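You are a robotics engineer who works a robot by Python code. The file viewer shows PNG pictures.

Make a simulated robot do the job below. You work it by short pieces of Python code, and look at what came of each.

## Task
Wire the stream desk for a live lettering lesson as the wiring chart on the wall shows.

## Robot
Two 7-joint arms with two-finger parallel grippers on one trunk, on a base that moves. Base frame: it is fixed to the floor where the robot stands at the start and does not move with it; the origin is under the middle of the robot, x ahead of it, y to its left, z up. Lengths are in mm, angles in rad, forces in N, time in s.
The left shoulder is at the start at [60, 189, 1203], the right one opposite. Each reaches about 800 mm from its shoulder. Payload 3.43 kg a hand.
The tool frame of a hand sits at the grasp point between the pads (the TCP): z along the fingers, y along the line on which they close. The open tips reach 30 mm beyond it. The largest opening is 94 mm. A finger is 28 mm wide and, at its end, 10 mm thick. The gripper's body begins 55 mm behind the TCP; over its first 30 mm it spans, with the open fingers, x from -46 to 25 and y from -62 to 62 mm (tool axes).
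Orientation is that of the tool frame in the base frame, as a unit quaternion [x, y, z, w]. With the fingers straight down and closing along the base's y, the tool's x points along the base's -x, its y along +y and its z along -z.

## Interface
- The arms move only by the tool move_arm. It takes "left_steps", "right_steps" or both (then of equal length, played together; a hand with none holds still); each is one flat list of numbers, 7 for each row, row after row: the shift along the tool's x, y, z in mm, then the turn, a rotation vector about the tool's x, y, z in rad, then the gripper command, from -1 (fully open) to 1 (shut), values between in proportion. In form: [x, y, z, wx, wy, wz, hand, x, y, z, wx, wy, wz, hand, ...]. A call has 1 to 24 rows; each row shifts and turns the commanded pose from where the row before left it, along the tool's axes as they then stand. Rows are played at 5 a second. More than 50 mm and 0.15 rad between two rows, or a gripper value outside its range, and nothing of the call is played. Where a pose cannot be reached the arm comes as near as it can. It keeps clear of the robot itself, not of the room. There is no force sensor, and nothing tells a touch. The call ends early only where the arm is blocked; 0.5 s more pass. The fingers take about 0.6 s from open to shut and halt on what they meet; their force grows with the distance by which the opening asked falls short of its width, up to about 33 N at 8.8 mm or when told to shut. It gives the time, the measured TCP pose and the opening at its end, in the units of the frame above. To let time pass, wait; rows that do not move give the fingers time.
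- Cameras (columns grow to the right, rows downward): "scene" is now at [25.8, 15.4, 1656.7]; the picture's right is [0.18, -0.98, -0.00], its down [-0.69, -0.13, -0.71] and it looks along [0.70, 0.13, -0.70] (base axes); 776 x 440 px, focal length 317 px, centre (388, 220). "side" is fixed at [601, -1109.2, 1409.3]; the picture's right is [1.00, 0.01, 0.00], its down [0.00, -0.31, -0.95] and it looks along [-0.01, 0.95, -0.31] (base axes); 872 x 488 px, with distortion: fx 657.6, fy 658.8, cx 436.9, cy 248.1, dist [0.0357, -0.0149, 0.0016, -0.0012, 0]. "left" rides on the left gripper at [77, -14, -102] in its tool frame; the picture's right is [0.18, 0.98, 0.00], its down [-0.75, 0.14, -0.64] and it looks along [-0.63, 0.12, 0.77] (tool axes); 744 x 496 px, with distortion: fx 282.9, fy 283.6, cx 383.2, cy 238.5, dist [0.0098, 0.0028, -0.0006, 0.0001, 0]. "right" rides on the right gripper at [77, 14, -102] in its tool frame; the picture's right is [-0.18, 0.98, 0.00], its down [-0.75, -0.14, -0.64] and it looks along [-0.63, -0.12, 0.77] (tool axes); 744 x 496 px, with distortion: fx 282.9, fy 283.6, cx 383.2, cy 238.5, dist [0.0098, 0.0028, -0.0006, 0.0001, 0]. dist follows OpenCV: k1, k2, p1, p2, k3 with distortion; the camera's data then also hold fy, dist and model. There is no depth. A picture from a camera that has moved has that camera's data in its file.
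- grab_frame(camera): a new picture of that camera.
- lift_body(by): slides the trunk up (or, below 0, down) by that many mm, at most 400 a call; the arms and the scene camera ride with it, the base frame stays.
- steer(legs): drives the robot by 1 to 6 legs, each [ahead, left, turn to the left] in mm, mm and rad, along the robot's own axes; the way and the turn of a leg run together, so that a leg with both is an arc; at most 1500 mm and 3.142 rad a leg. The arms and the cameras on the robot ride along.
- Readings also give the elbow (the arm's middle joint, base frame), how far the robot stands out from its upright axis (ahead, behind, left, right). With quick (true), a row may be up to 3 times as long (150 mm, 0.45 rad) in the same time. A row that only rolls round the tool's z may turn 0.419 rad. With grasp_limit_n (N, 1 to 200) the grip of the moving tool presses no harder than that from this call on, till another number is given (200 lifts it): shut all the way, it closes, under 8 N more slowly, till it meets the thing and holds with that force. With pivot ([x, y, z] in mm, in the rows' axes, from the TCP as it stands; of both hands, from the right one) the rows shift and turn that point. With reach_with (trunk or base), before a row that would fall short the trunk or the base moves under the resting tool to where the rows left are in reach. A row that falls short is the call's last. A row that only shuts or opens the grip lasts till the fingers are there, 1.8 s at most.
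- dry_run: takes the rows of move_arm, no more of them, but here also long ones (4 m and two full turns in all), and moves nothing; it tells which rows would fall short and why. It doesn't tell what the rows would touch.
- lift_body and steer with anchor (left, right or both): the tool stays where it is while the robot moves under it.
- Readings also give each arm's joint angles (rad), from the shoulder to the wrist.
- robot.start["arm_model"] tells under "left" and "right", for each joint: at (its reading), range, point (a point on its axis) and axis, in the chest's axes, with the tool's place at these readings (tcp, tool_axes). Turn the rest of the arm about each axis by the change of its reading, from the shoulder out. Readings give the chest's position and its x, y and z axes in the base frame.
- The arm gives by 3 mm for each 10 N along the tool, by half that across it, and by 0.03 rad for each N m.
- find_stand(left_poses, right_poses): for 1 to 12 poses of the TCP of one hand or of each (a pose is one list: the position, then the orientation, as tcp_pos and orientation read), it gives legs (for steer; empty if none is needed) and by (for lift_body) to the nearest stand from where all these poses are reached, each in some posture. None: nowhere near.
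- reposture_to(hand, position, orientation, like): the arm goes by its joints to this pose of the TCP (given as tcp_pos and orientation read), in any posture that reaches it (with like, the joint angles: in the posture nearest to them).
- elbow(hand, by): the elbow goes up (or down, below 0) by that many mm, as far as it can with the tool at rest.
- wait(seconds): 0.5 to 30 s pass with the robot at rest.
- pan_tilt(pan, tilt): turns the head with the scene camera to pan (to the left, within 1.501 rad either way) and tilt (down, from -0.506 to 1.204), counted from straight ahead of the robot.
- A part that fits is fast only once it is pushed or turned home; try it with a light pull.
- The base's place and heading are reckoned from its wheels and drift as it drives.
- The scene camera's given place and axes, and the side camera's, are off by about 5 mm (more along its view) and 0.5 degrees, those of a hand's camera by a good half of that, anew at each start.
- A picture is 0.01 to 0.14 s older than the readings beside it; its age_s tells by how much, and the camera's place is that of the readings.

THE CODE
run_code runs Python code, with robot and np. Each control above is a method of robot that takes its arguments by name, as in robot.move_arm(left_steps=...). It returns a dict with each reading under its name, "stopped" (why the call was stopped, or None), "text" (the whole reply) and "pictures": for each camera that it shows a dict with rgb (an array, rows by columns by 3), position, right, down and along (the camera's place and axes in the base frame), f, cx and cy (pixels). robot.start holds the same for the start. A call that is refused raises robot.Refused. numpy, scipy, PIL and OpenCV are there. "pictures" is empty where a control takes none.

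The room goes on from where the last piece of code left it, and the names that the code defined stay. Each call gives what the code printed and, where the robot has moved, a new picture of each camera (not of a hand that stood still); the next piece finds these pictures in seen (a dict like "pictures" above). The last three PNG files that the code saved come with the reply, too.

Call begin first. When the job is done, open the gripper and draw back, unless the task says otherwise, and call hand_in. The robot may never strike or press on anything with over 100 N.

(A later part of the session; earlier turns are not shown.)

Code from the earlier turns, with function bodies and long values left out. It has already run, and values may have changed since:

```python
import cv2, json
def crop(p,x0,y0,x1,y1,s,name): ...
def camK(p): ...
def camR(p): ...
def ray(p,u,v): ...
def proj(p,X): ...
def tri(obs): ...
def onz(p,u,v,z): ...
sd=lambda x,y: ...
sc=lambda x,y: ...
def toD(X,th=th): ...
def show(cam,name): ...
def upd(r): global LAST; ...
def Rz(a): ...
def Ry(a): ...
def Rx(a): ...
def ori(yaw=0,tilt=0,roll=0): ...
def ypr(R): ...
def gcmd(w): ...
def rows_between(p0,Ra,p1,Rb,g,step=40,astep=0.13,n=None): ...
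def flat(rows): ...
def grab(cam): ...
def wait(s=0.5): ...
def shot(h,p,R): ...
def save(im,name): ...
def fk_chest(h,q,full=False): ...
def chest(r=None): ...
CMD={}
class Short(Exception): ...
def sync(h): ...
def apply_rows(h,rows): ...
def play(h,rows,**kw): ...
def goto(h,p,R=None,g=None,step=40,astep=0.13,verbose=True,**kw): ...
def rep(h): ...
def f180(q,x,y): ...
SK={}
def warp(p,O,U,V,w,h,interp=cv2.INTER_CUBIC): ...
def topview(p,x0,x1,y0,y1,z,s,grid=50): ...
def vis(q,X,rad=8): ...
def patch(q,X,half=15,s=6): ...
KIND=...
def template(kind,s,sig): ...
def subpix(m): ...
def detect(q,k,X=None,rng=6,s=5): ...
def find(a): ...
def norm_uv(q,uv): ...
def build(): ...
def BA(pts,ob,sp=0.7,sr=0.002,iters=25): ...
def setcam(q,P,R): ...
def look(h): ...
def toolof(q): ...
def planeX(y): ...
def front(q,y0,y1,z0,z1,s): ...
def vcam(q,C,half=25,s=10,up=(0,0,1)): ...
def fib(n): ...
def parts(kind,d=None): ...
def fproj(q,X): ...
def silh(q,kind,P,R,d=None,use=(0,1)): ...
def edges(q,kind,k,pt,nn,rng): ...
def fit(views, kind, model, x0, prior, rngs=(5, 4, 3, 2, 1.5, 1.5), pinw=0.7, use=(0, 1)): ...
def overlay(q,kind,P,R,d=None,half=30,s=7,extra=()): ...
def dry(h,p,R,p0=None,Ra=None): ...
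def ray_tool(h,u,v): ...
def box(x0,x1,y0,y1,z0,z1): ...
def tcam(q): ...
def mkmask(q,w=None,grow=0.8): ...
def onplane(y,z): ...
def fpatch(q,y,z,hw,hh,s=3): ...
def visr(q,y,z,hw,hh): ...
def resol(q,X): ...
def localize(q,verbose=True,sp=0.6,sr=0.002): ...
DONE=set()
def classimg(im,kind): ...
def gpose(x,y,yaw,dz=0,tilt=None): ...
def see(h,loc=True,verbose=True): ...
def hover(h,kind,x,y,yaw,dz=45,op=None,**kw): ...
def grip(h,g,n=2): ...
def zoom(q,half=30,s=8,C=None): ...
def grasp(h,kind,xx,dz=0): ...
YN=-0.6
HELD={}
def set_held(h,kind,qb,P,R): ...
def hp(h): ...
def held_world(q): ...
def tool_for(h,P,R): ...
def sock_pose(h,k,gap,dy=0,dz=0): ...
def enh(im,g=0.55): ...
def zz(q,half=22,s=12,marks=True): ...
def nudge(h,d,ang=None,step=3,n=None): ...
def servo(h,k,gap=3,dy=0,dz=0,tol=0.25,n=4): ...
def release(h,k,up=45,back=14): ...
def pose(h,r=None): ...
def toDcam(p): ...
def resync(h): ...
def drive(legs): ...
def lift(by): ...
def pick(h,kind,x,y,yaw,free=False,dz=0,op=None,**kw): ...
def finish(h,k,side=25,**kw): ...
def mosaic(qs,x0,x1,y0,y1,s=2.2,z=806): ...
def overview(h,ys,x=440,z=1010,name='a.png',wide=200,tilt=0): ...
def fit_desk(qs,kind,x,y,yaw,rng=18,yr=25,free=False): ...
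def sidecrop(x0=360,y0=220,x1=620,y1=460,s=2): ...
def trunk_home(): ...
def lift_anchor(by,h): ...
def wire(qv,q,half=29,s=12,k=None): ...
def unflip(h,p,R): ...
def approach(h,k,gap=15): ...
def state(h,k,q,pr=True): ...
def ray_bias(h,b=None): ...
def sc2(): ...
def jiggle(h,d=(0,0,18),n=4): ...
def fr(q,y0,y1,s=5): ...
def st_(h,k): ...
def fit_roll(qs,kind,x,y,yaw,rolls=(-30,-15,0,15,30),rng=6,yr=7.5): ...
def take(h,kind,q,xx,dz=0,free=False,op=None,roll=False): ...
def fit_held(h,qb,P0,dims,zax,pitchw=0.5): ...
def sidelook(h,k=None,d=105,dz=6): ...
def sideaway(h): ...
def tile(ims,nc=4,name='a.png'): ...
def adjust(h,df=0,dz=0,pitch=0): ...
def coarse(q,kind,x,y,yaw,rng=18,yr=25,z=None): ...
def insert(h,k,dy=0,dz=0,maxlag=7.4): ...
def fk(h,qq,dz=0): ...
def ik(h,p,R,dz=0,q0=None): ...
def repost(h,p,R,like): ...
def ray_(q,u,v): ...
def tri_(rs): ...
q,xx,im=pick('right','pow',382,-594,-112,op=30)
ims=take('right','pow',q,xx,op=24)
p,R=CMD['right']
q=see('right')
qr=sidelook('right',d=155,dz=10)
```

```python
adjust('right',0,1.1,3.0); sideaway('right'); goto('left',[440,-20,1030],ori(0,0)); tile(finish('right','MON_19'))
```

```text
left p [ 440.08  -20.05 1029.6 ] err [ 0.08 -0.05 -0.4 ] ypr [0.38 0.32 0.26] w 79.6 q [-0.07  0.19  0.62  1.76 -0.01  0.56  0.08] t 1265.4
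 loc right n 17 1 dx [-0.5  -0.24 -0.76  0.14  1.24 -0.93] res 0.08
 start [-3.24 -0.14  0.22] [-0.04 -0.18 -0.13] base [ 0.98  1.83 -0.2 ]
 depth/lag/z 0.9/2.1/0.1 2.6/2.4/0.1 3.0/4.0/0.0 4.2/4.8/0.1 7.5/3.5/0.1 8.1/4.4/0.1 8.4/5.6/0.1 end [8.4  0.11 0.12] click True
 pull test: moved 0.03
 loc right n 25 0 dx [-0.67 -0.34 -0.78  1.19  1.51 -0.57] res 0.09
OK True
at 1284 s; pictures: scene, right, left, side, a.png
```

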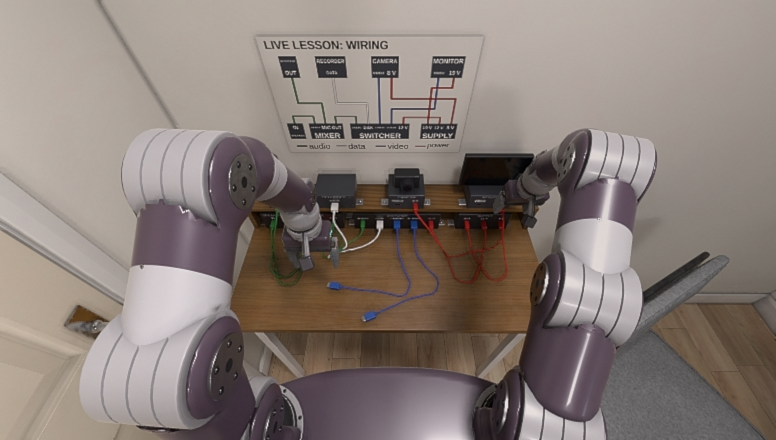

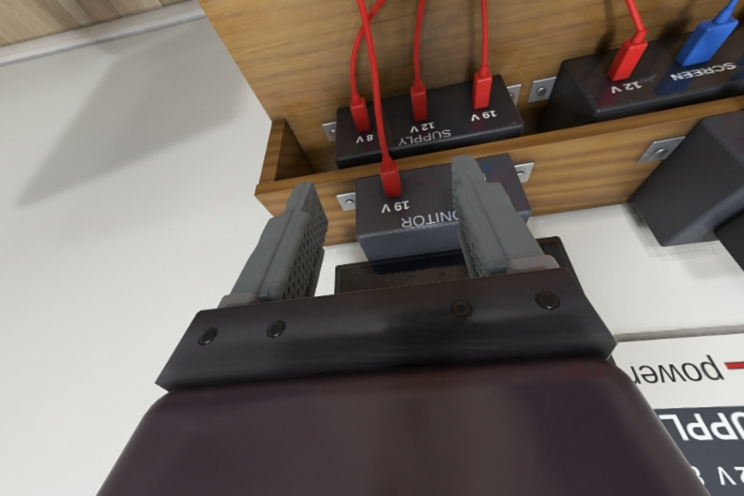

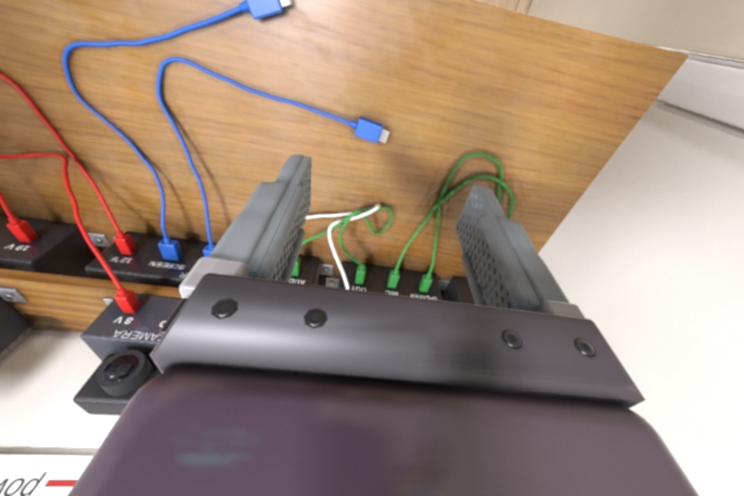

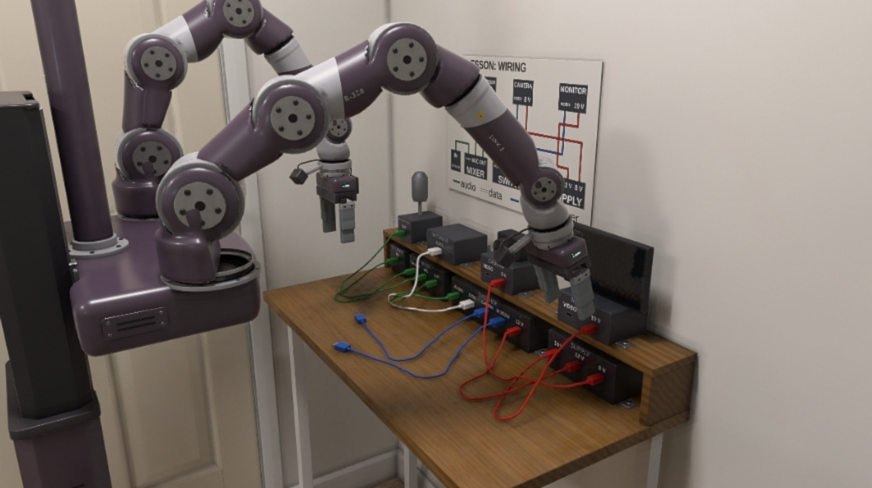

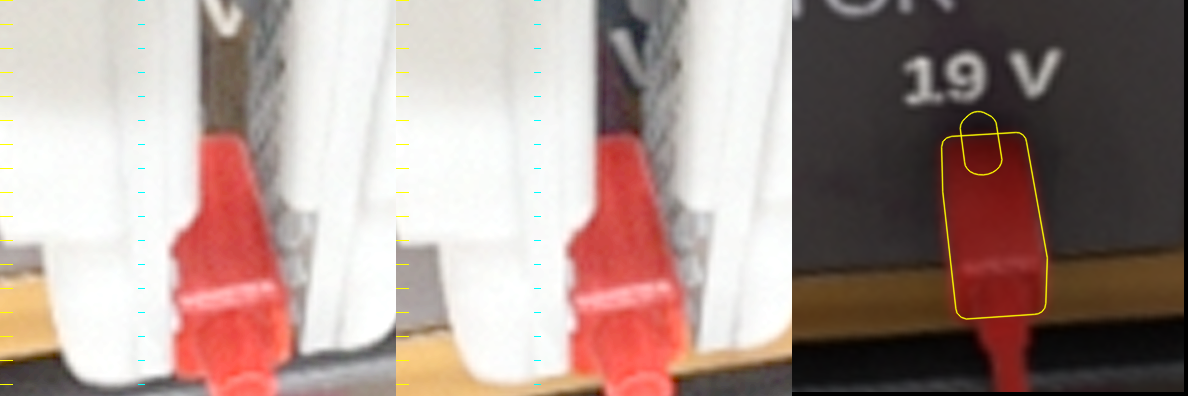

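```python
goto('left',[440,110,1030],ori(0,0))
goto('right',[520,-450,1050],ori(0,8)); goto('right',[420,-220,1000],ori(70,6)); goto('right',[400,-160,930],ori(108,14))
print(dry('right',*gpose(378,-118,112,0)))
q,xx,im=pick('right','hdmi',378,-118,112,op=40)
tile([im])
```

```text
left p [ 439.95  110.94 1030.1 ] err [-0.05  0.94  0.1 ] ypr [0.38 0.18 0.19] w 79.6 q [ 0.3   0.24  0.59  1.71 -0.01  0.59 -0.29] t 1285.5
right p [ 521.93 -449.67 1051.8 ] err [1.93 0.33 1.8 ] ypr [-0.04  7.99 -0.11] w 70.0 q [ 0.19  0.55  0.1   1.82  0.04  0.53 -0.22] t 1286.9
right p [ 422.85 -220.61 1001.5 ] err [ 2.85 -0.61  1.5 ] ypr [69.69  6.18 -0.21] w 70.0 q [-0.4   0.47  0.27  1.99  0.23  0.34 -1.03] t 1290.1
right p [ 399.49 -160.11  931.1 ] err [-0.51 -0.11  1.1 ] ypr [107.49  13.8    0.29] w 70.0 q [-0.48  0.6   0.52  1.72  0.75  0.36 -2.11] t 1291.9
every row is in reach
right p [ 389.63 -145.41  882.4 ] err [ 1.33 -1.91  1.8 ] ypr [112.02  22.02  -0.12] w 39.9 q [-0.46  0.65  0.75  1.49  1.08  0.44 -2.53] t 1292.8
 plug hdmi [ 380.37 -126.95  113.01    0.     -0.56    0.18] e 0.16 n 156 coarse 0.92
at 1293 s; pictures: scene, right, left, side, a.png
```

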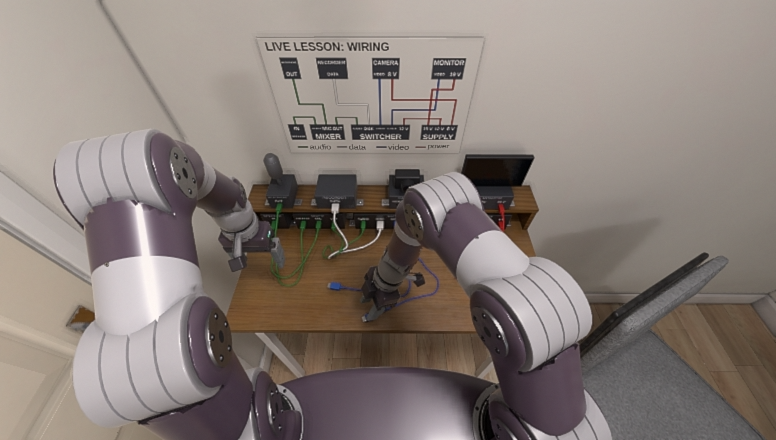

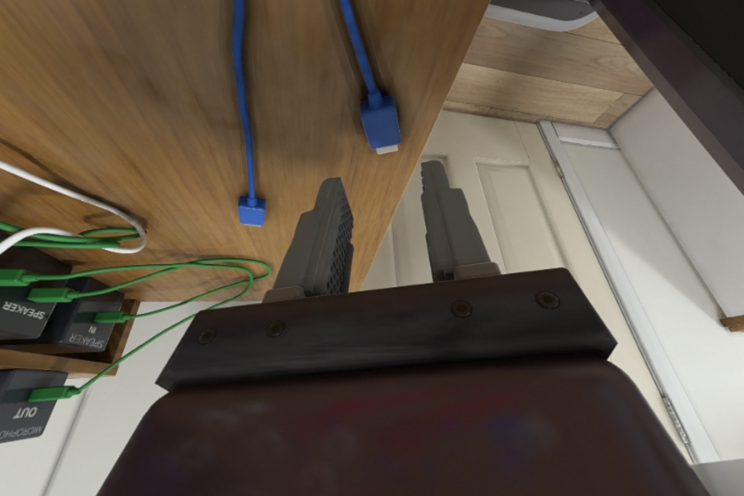

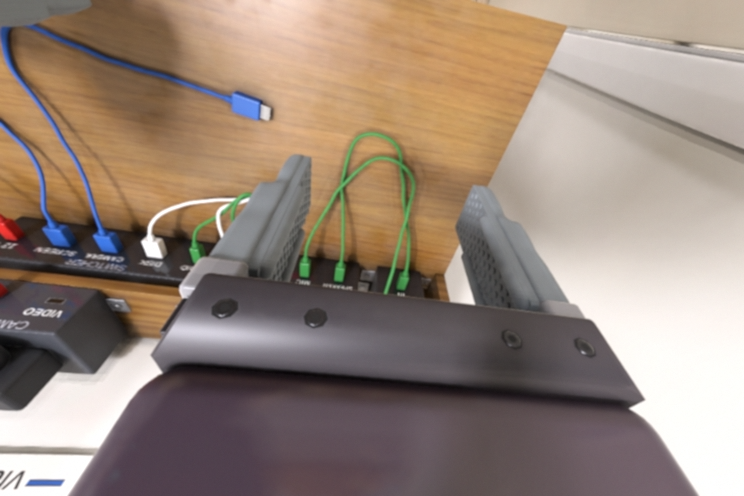

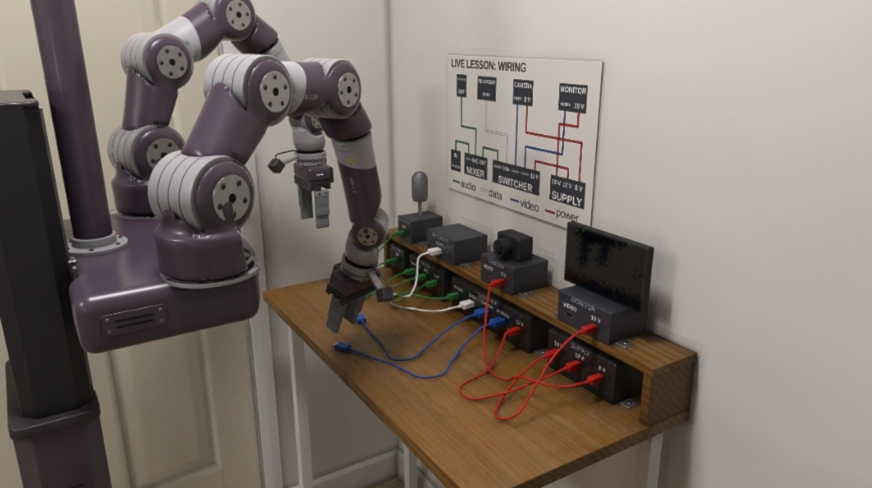

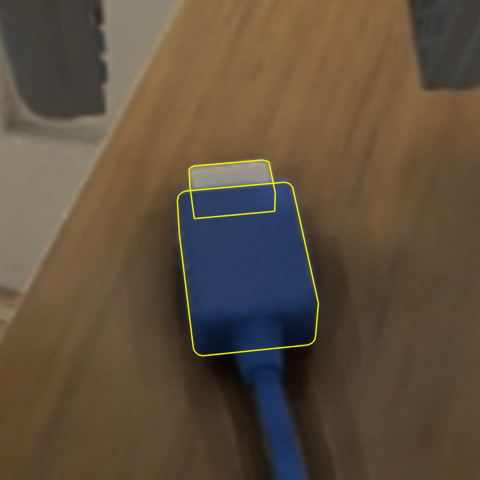

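```python
ims=take('right','hdmi',q,xx,op=32)
p,R=CMD['right']; goto('right',p+[5,-5,55],ori(108,17),step=15)
goto('right',[425,-230,990],ori(70,8),step=20)
goto('right',[460,-360,1030],ori(25,8),step=20); s1=sidecrop()
goto('right',[530,-462,1015],ori(0,8),step=20); s2=sidecrop()
approach('right','MON_V',25); q=see('right'); print(state('right','MON_V',q))
tile([s1,s2,zz(q,s=9),zz(HELD['right']['qb'],s=9)]+ims)
```

```text
at bottom [-0.14  0.    0.33]
 plug hdmi [ 380.48 -126.85  112.48   -0.08   -0.61   -0.61] e 0.26 n 148 coarse 0.90
 held [-14.77  -0.21  36.98] pitch -0.49
 w 18.6
right p [ 397.12 -156.05  891.1 ] err [1.67 0.17 1.08] ypr [107.79  16.92   0.13] w 18.6 q [-0.46  0.64  0.68  1.57  0.96  0.36 -2.34] t 1298.3
right p [ 426.12 -230.04  991.8 ] err [ 1.12 -0.04  1.8 ] ypr [69.65  7.86  0.26] w 18.6 q [-0.35  0.53  0.22  2.03  0.38  0.29 -1.22] t 1300.3
right p [ 460.81 -360.85 1030.4 ] err [ 0.81 -0.85  0.4 ] ypr [25.1   7.81  0.11] w 18.6 q [-0.01  0.46  0.14  2.08  0.18  0.34 -0.6 ] t 1302.8
right p [ 530.27 -462.66 1015.7 ] err [ 0.27 -0.66  0.7 ] ypr [-0.16  7.92 -0.32] w 18.6 q [ 0.21  0.67  0.08  1.79  0.05  0.46 -0.25] t 1304.8
right p [ 592.13 -466.97  973.  ] err [-0.75 -1.71  2.87] ypr [-0.93 10.58 -0.2 ] w 18.6 q [ 0.2   0.91  0.06  1.52  0.07  0.47 -0.24] t 1306.5
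right p [ 622.57 -466.11  956.4 ] err [-0.31 -0.85  1.27] ypr [-0.78 22.37  0.1 ] w 18.6 q [ 0.2   0.92  0.13  1.52  0.36  0.2  -0.52] t 1307.7
 loc right n 15 0 dx [-0.85 -0.4  -0.3   0.4   1.07 -1.45] res 0.09
(array([-26.  ,  -1.05,  -0.36]), array([ 0.  ,  0.  , -0.01]), array([-25.,   0.,   0.]))
at 1308 s; pictures: scene, right, side, a.png
```

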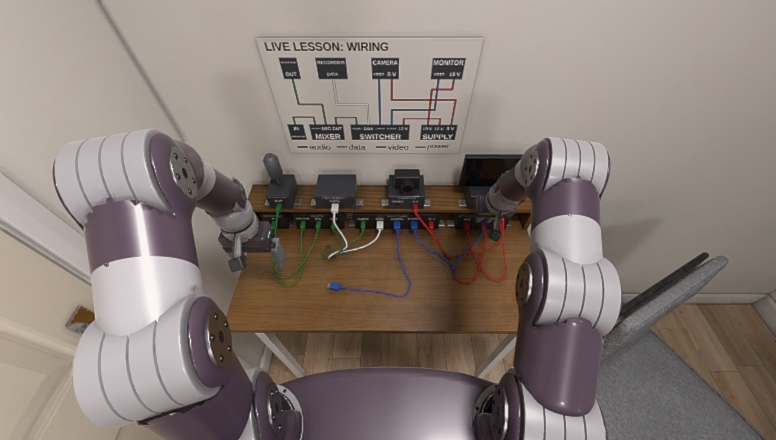

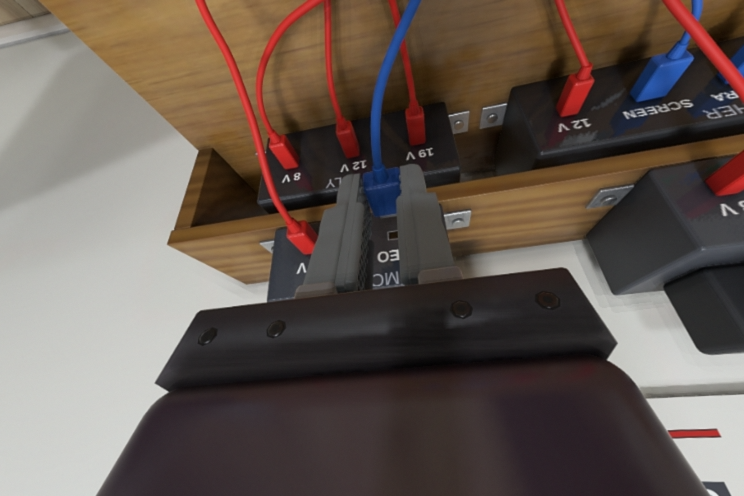

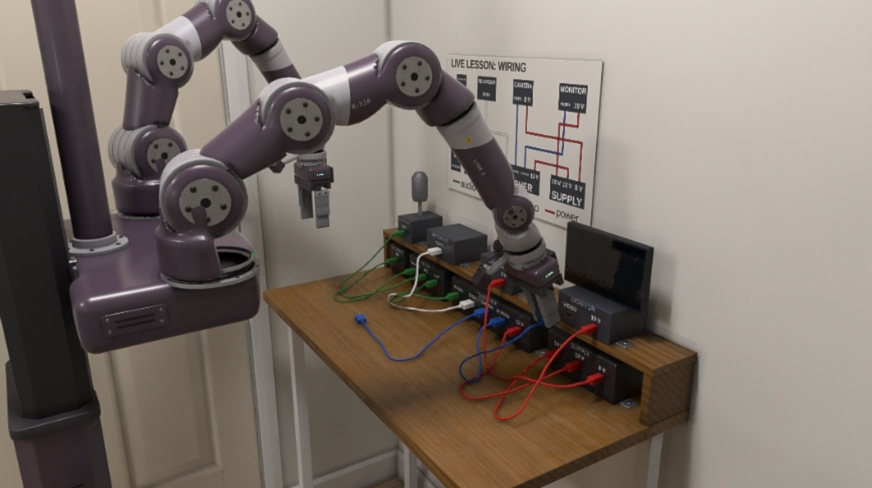

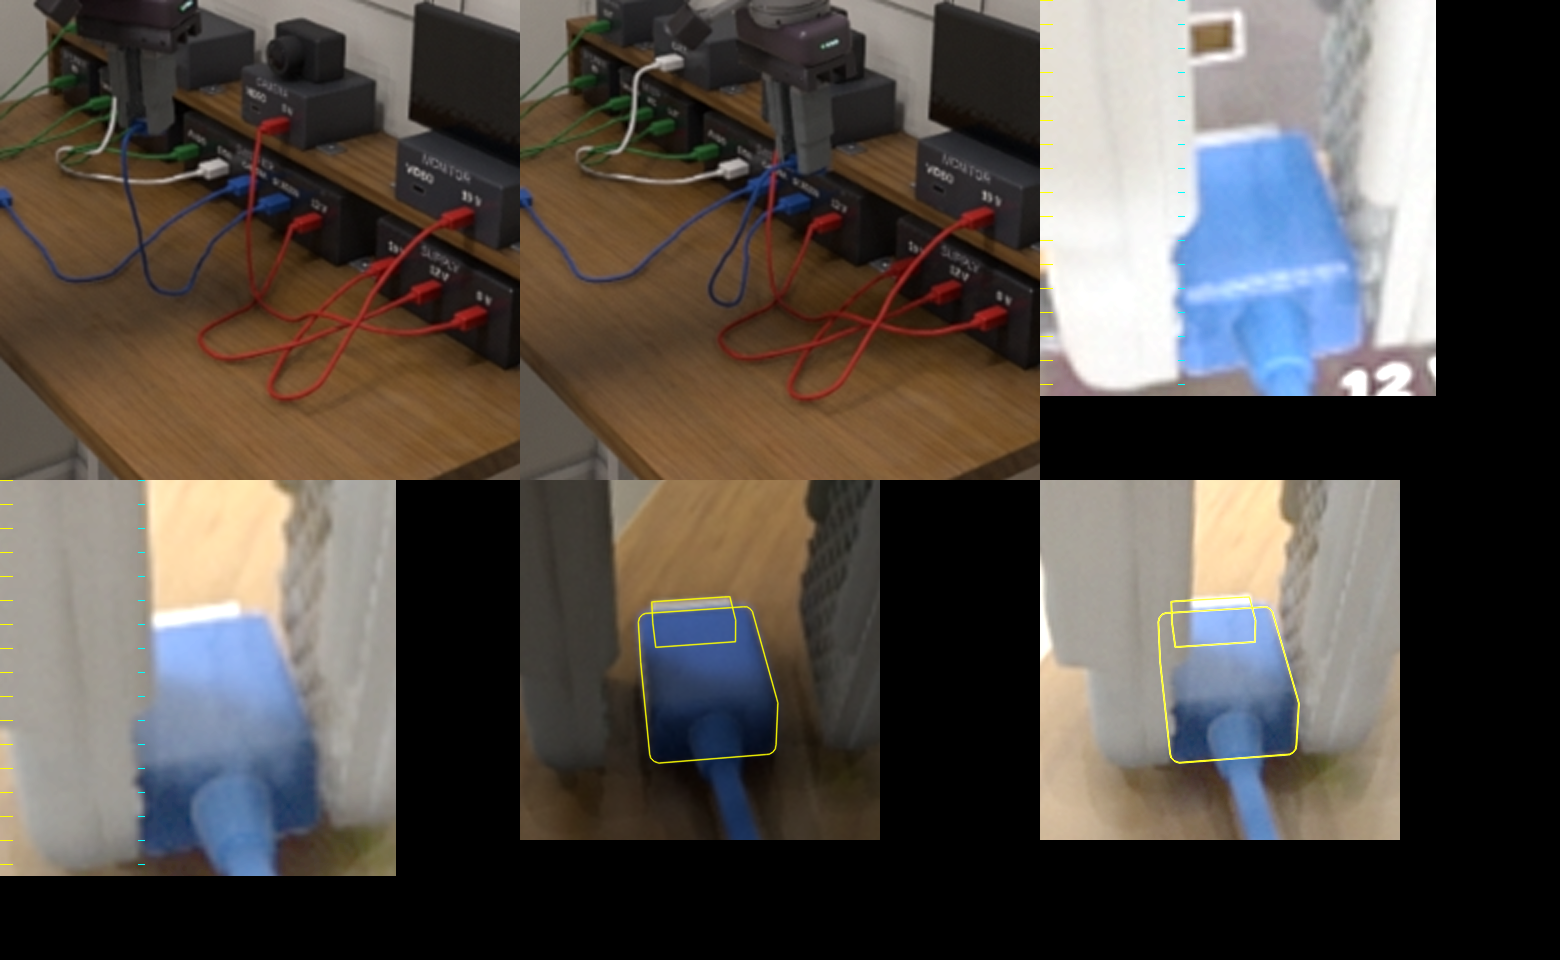

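```python
adjust('right',0.6,0.2,0); tile(finish('right','MON_V'))
```

```text
loc right n 15 0 dx [-0.91 -0.39 -0.27  0.41  1.11 -1.42] res 0.1
 start [-2.89  0.27  0.39] [-0.31 -0.15  0.18] base [1.46 1.66 0.18]
 depth/lag/z 1.7/1.3/0.1 2.5/3.0/0.1 3.9/3.6/0.1 4.5/5.0/0.1 7.8/3.7/-0.0 9.1/3.9/0.0 9.1/5.4/0.1 end [9.12 0.28 0.05] click True
 pull test: moved 0.1
 loc right n 36 0 dx [-1.37 -0.13 -0.8   0.05 -0.13 -1.11] res 0.08
OK True
at 1327 s; pictures: scene, right, side, a.png
```

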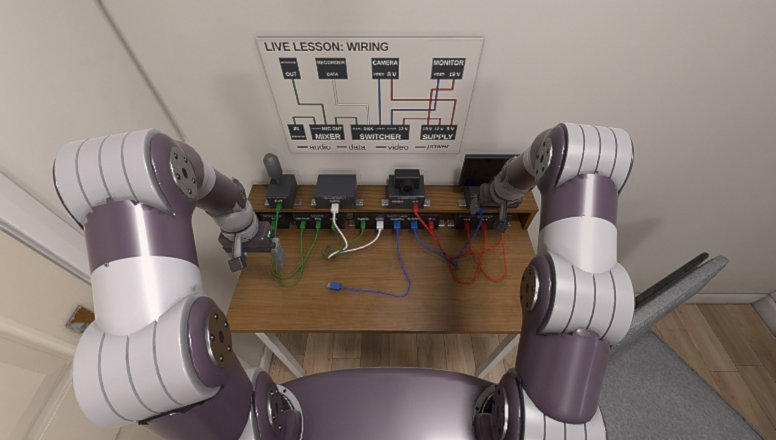

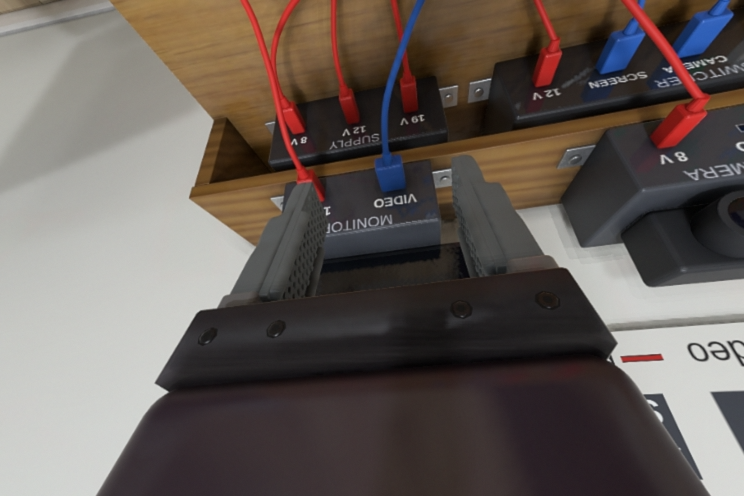

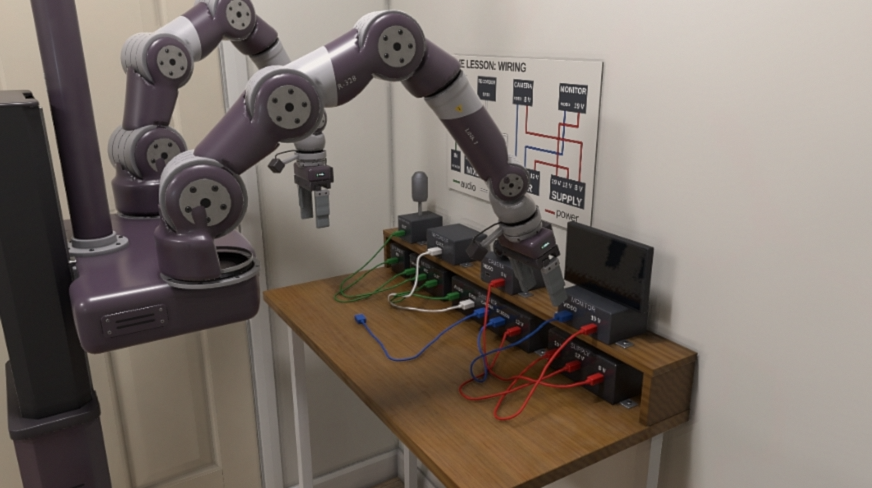

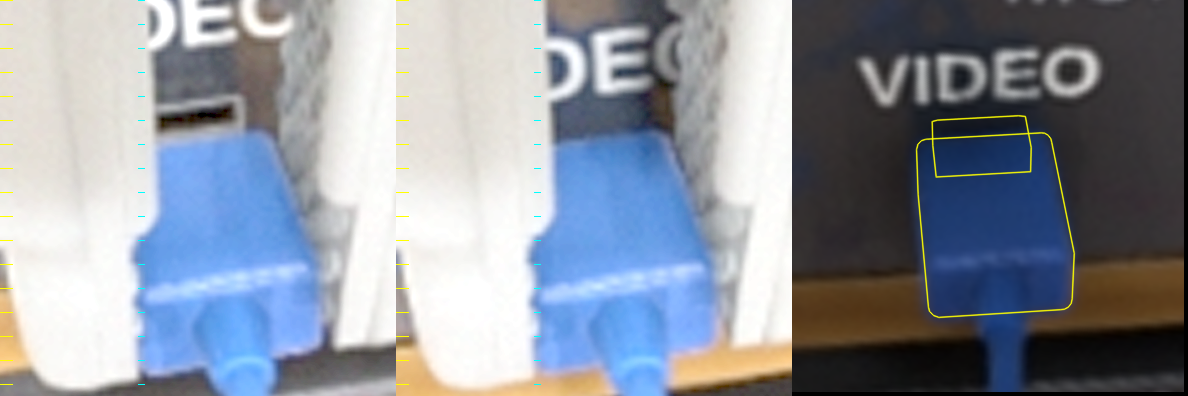

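```python
goto('left',[430,150,1040],ori(0,0))
goto('right',[520,-400,1060],ori(0,8)); goto('right',[460,-200,1020],ori(50,6)); goto('right',[470,-80,940],ori(78,12))
print(dry('right',*gpose(478,-20,80,0)))
q,xx,im=pick('right','hdmi',478,-20,80,op=40)
tile([im])
```

```text
left p [ 429.46  149.13 1040.2 ] err [-0.54 -0.87  0.2 ] ypr [0.38 0.18 0.19] w 79.6 q [ 0.41  0.24  0.58  1.7  -0.    0.62 -0.41] t 1327.5
right p [ 519.75 -400.06 1061.2 ] err [-0.25 -0.06  1.2 ] ypr [-0.29  7.62 -0.1 ] w 69.7 q [ 0.07  0.53  0.09  1.85  0.01  0.54 -0.07] t 1328.8
right p [ 460.04 -199.43 1021.7 ] err [0.04 0.57 1.7 ] ypr [50.11  5.85  0.02] w 69.7 q [-0.42  0.55  0.17  1.87  0.11  0.45 -0.54] t 1330.8
right p [472.37 -79.34 941.1 ] err [2.37 0.66 1.1 ] ypr [77.51 11.98  0.04] w 69.7 q [-0.6   0.86  0.21  1.53  0.36  0.41 -1.07] t 1332.7
every row is in reach
right p [472.79 -48.42 880.7 ] err [-0.44 -1.33  0.1 ] ypr [79.8  21.74  0.15] w 39.8 q [-0.6   0.95  0.42  1.31  0.97  0.33 -1.7 ] t 1333.8
 plug hdmi [477.99 -20.11  80.28   0.01  -0.43   0.12] e 0.17 n 145 coarse 0.93
at 1334 s; pictures: scene, right, left, side, a.png
```

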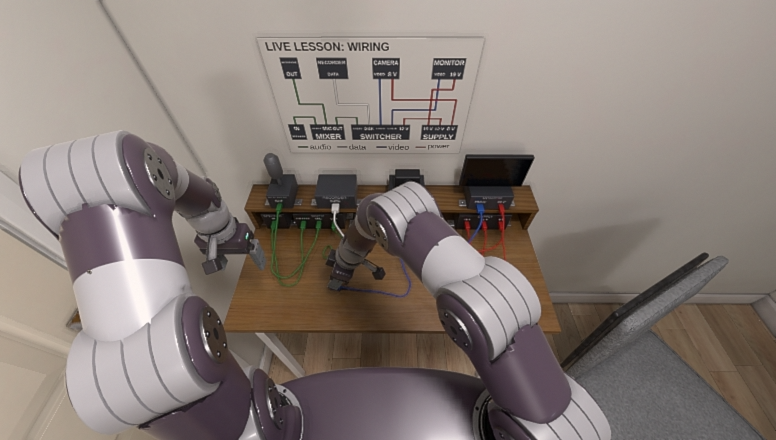

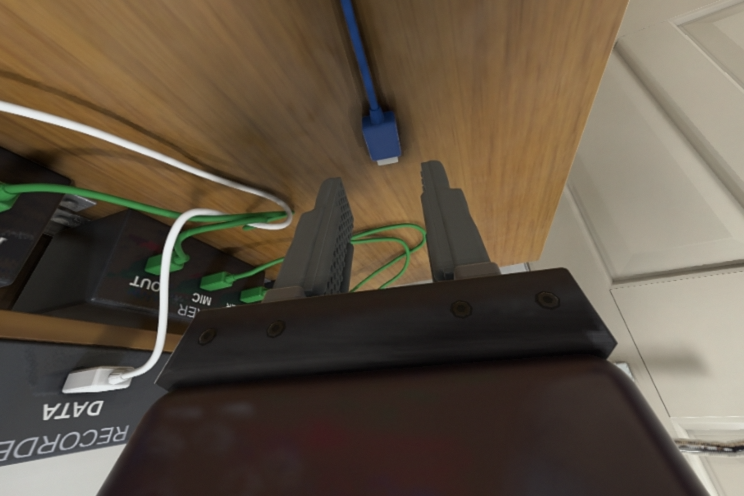

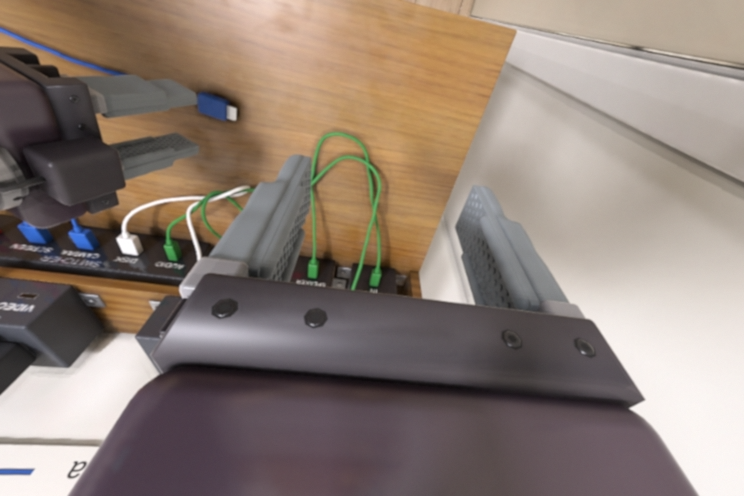

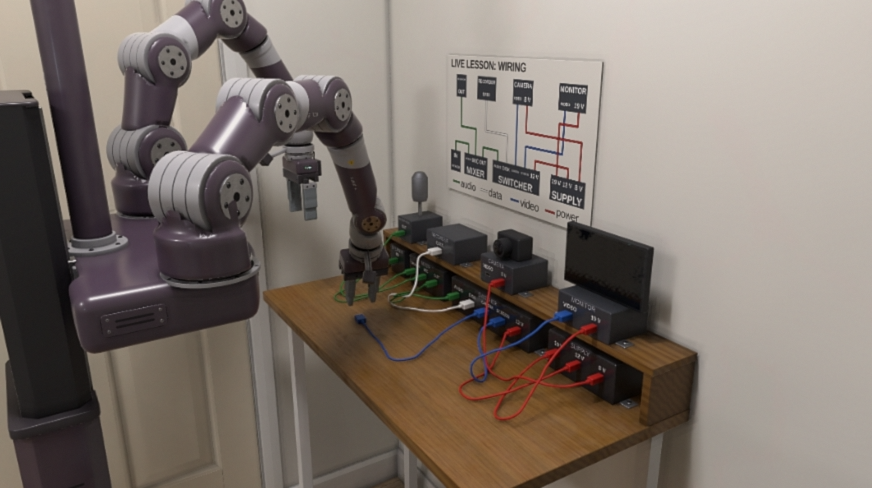

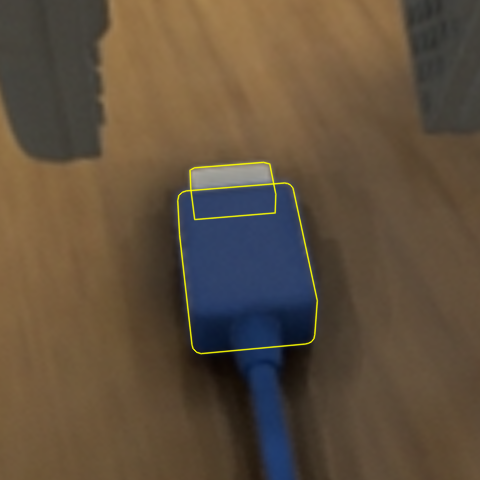

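```python
ims=take('right','hdmi',q,xx,op=32)
p,R=CMD['right']; goto('right',p+[0,-5,55],ori(76,16),step=15)
goto('right',[485,-120,990],ori(40,8),step=20)
goto('right',[535,-205,1005],ori(0,8),step=20); s2=sidecrop()
approach('right','CAM_V',25); q=see('right'); print(state('right','CAM_V',q))
tile([s2,zz(q,s=9),zz(HELD['right']['qb'],s=9)]+ims)
```

```text
at bottom [0.72 0.38 0.96]
 plug hdmi [478.32 -20.27  79.97  -0.09  -0.5   -0.73] e 0.30 n 148 coarse 0.89
 held [-14.14   0.45  37.3 ] pitch -0.15
 w 18.6
right p [474.95 -52.23 892.8 ] err [ 1.7  -0.87  1.81] ypr [75.94 16.01  0.1 ] w 18.6 q [-0.63  1.    0.23  1.42  0.59  0.32 -1.24] t 1339.4
right p [ 487.06 -120.41  990.2 ] err [ 2.06 -0.41  0.2 ] ypr [39.96  7.75 -0.33] w 18.6 q [-0.57  0.78  0.1   1.66  0.03  0.47 -0.15] t 1341.2
right p [ 537.28 -205.08 1006.5 ] err [ 2.28 -0.08  1.5 ] ypr [-0.17  7.78 -0.4 ] w 18.6 q [-0.39  0.76  0.09  1.62 -0.11  0.54  0.49] t 1343.0
right p [ 597.88 -218.96  972.6 ] err [ 1.86 -1.23  1.53] ypr [-0.59 10.38 -0.05] w 18.6 q [-0.32  0.96  0.06  1.39 -0.11  0.56  0.43] t 1344.6
right p [ 627.64 -218.97  957.1 ] err [ 1.62 -1.24  1.03] ypr [-0.86 22.04 -0.16] w 18.6 q [-0.33  0.97  0.13  1.39 -0.42  0.32  0.73] t 1345.8
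 loc right n 31 0 dx [-0.69  0.2  -0.43 -1.14 -1.23 -2.64] res 0.05
(array([-24.24,  -1.19,  -0.39]), array([-0.,  0., -0.]), array([-25.,   0.,   0.]))
at 1346 s; pictures: scene, right, side, a.png
```

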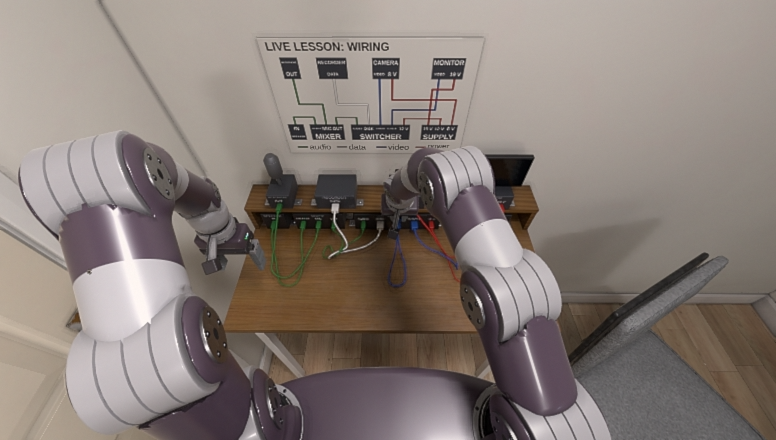

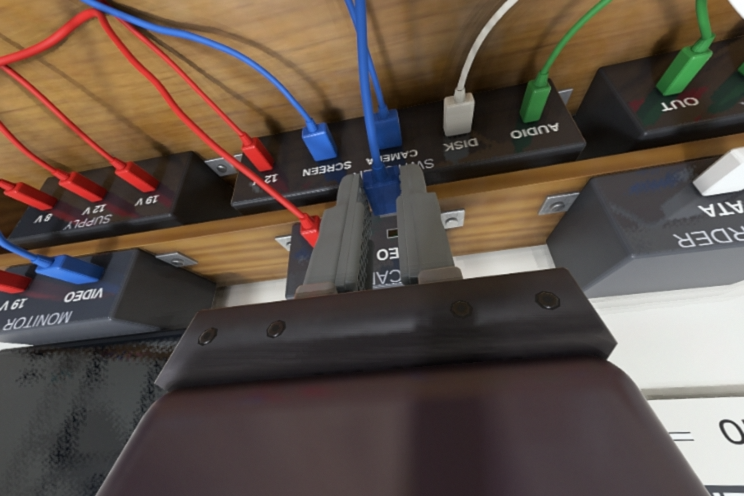

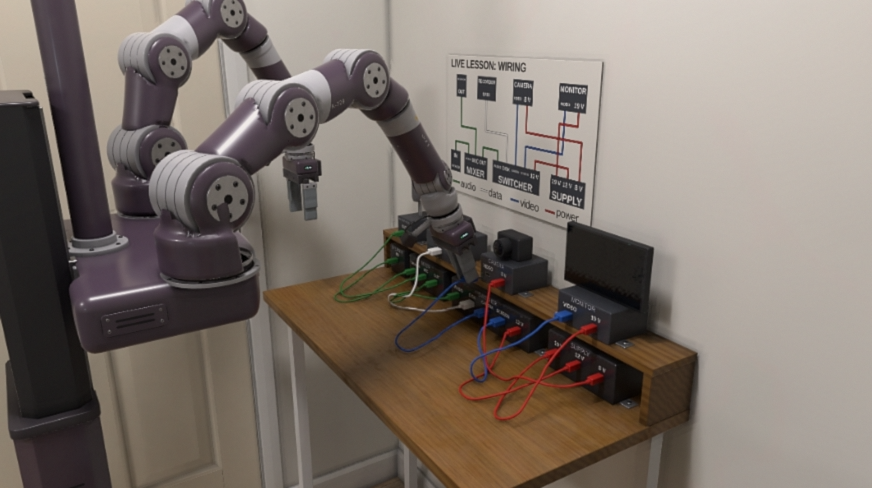

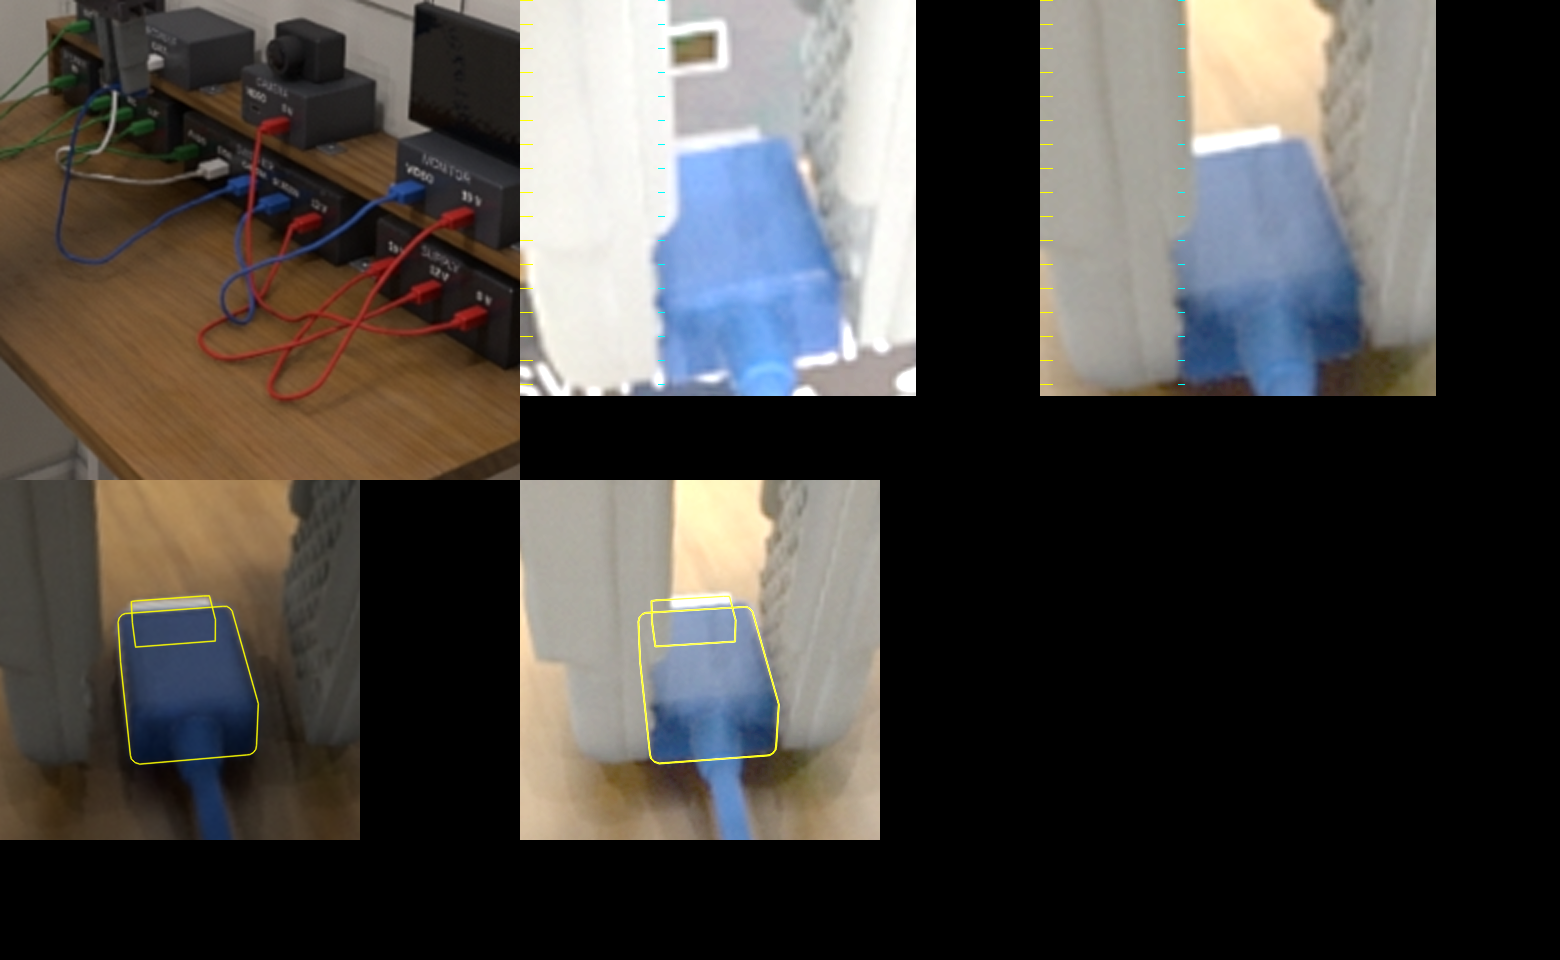

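```python
adjust('right',0.6,0.3,0); tile(finish('right','CAM_V'))
```

```text
loc right n 31 0 dx [-0.71  0.2  -0.43 -1.14 -1.19 -2.65] res 0.04
 start [-4.21 -0.16 -0.11] [-0.12  0.26 -0.3 ] base [-0.03  1.35  0.46]
 depth/lag/z 2.0/1.0/0.1 3.5/2.0/0.1 4.3/3.7/0.1 5.0/5.0/0.1 8.8/3.2/0.1 8.9/4.6/0.1 end [8.89 0.01 0.08] click True
 pull test: moved 0.06
 loc right n 47 0 dx [-1.02 -0.27 -0.63  0.19 -1.42 -2.14] res 0.07
OK True
at 1363 s; pictures: scene, right, side, a.png
```

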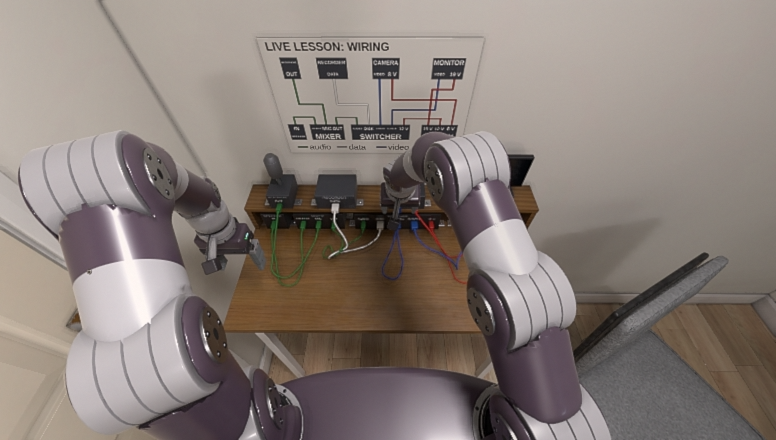

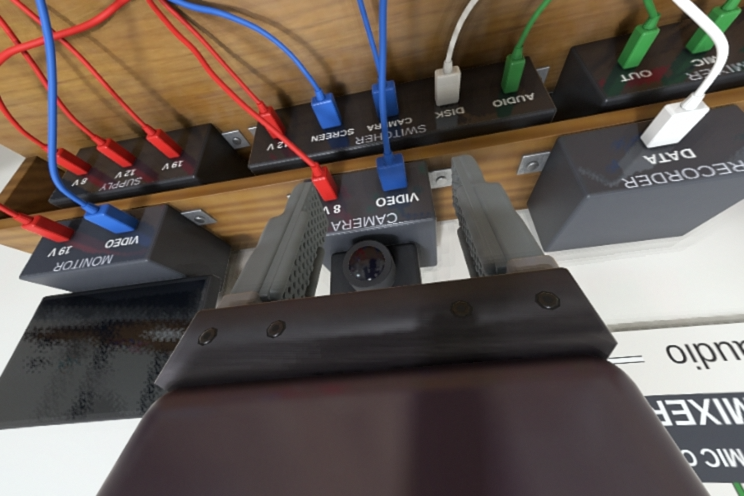

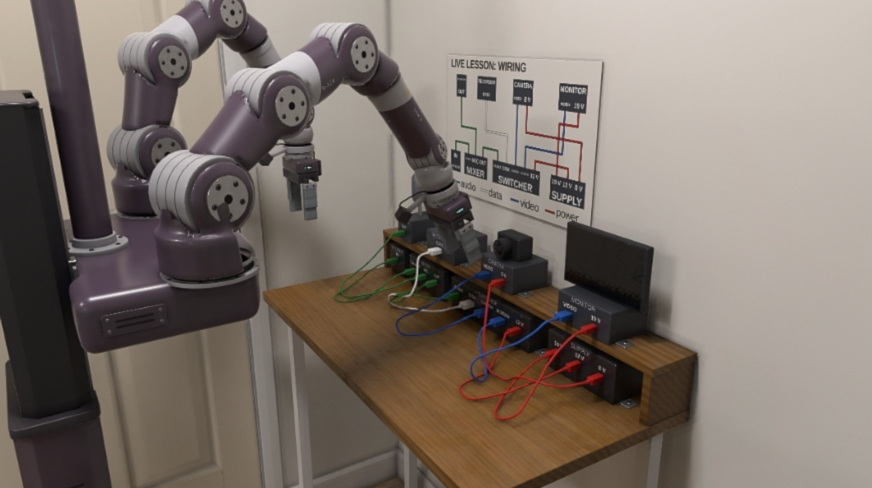

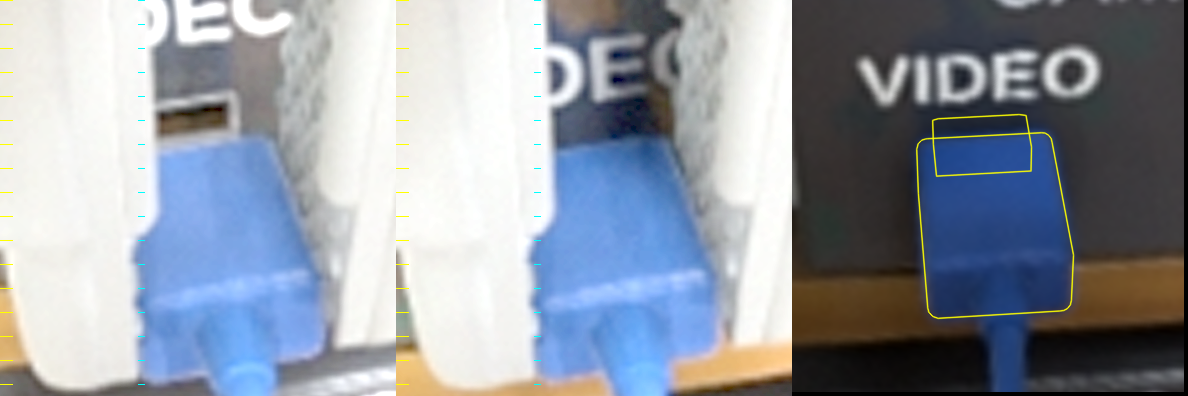

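```python
print(len(DONE),sorted(DONE))
views=[]
goto('right',[570,-240,1030],ori(0,18),g=-1)
for y in(-245,-330,-420,-510):
    goto('right',[590,y,1020],ori(0,18),verbose=False); views.append(see('right',verbose=False))
goto('right',[430,-480,1050],ori(0,0))
for y in(170,90,0,-90,-170):
    goto('left',[590,y,1030],ori(0,18),g=-1,verbose=False); views.append(see('left',verbose=False))
goto('left',[430,80,1050],ori(0,0))
ims=[]
for k in sorted(SK,key=lambda k:-SK[k][1]):
    X=SK[k]; best=None
    for v in views:
        pts=np.array([X+[dx,dy,dz] for dx in(0,-30) for dy in(-10,10) for dz in(-6,12)]); uv=fproj(v,pts).round().astype(int)
        if (uv<3).any() or (uv[:,0]>740).any() or (uv[:,1]>492).any(): continue
        if not (v['mask'][uv[:,1],uv[:,0]]>0).all(): continue
        sc=abs(abs(v['position'][1]-X[1])-45)
        if best is None or sc<best[0]: best=(sc,v)
    if best is None: print('no view',k); continue
    im=enh(overlay(best[1],KIND[k],X,Rz(YN),s=5,half=30),0.8).copy(); cv2.putText(im,k,(4,18),0,0.6,(0,255,255),2); ims.append(im)
while len(ims)%6: ims.append(np.zeros_like(ims[0]))
save(np.vstack([np.hstack(ims[i:i+6]) for i in range(0,len(ims),6)]),'a.png')
a=grab('scene'); save(cv2.resize(a['rgb'][25:320,225:560],None,fx=4,fy=4,interpolation=cv2.INTER_CUBIC),'b.png')
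```

```text
18 ['CAM_8', 'CAM_V', 'MIC', 'MON_19', 'MON_V', 'MX_MIC', 'MX_OUT', 'MX_SPK', 'REC', 'SPK_IN', 'SU_12', 'SU_19', 'SU_8', 'SW_12', 'SW_AUD', 'SW_CAM', 'SW_DISK', 'SW_SCR']
right p [ 571.74 -241.89 1030.5 ] err [ 1.74 -1.89  0.5 ] ypr [-0.04 18.04  0.14] w 93.6 q [-0.31  0.67  0.14  1.66 -0.26  0.38  0.54] t 1364.2
right p [ 431.26 -481.12 1052.4 ] err [ 1.26 -1.12  2.4 ] ypr [-0.13  0.26 -0.32] w 93.6 q [ 0.3   0.37  0.23  1.98 -0.01  0.56 -0.29] t 1372.4
left p [ 429.29   80.99 1049.6 ] err [-0.71  0.99 -0.4 ] ypr [ 0.38  0.11 -0.03] w 93.7 q [ 0.23  0.17  0.58  1.78 -0.    0.6  -0.22] t 1382.7
at 1383 s; pictures: scene, right, left, side, a.png, b.png
```

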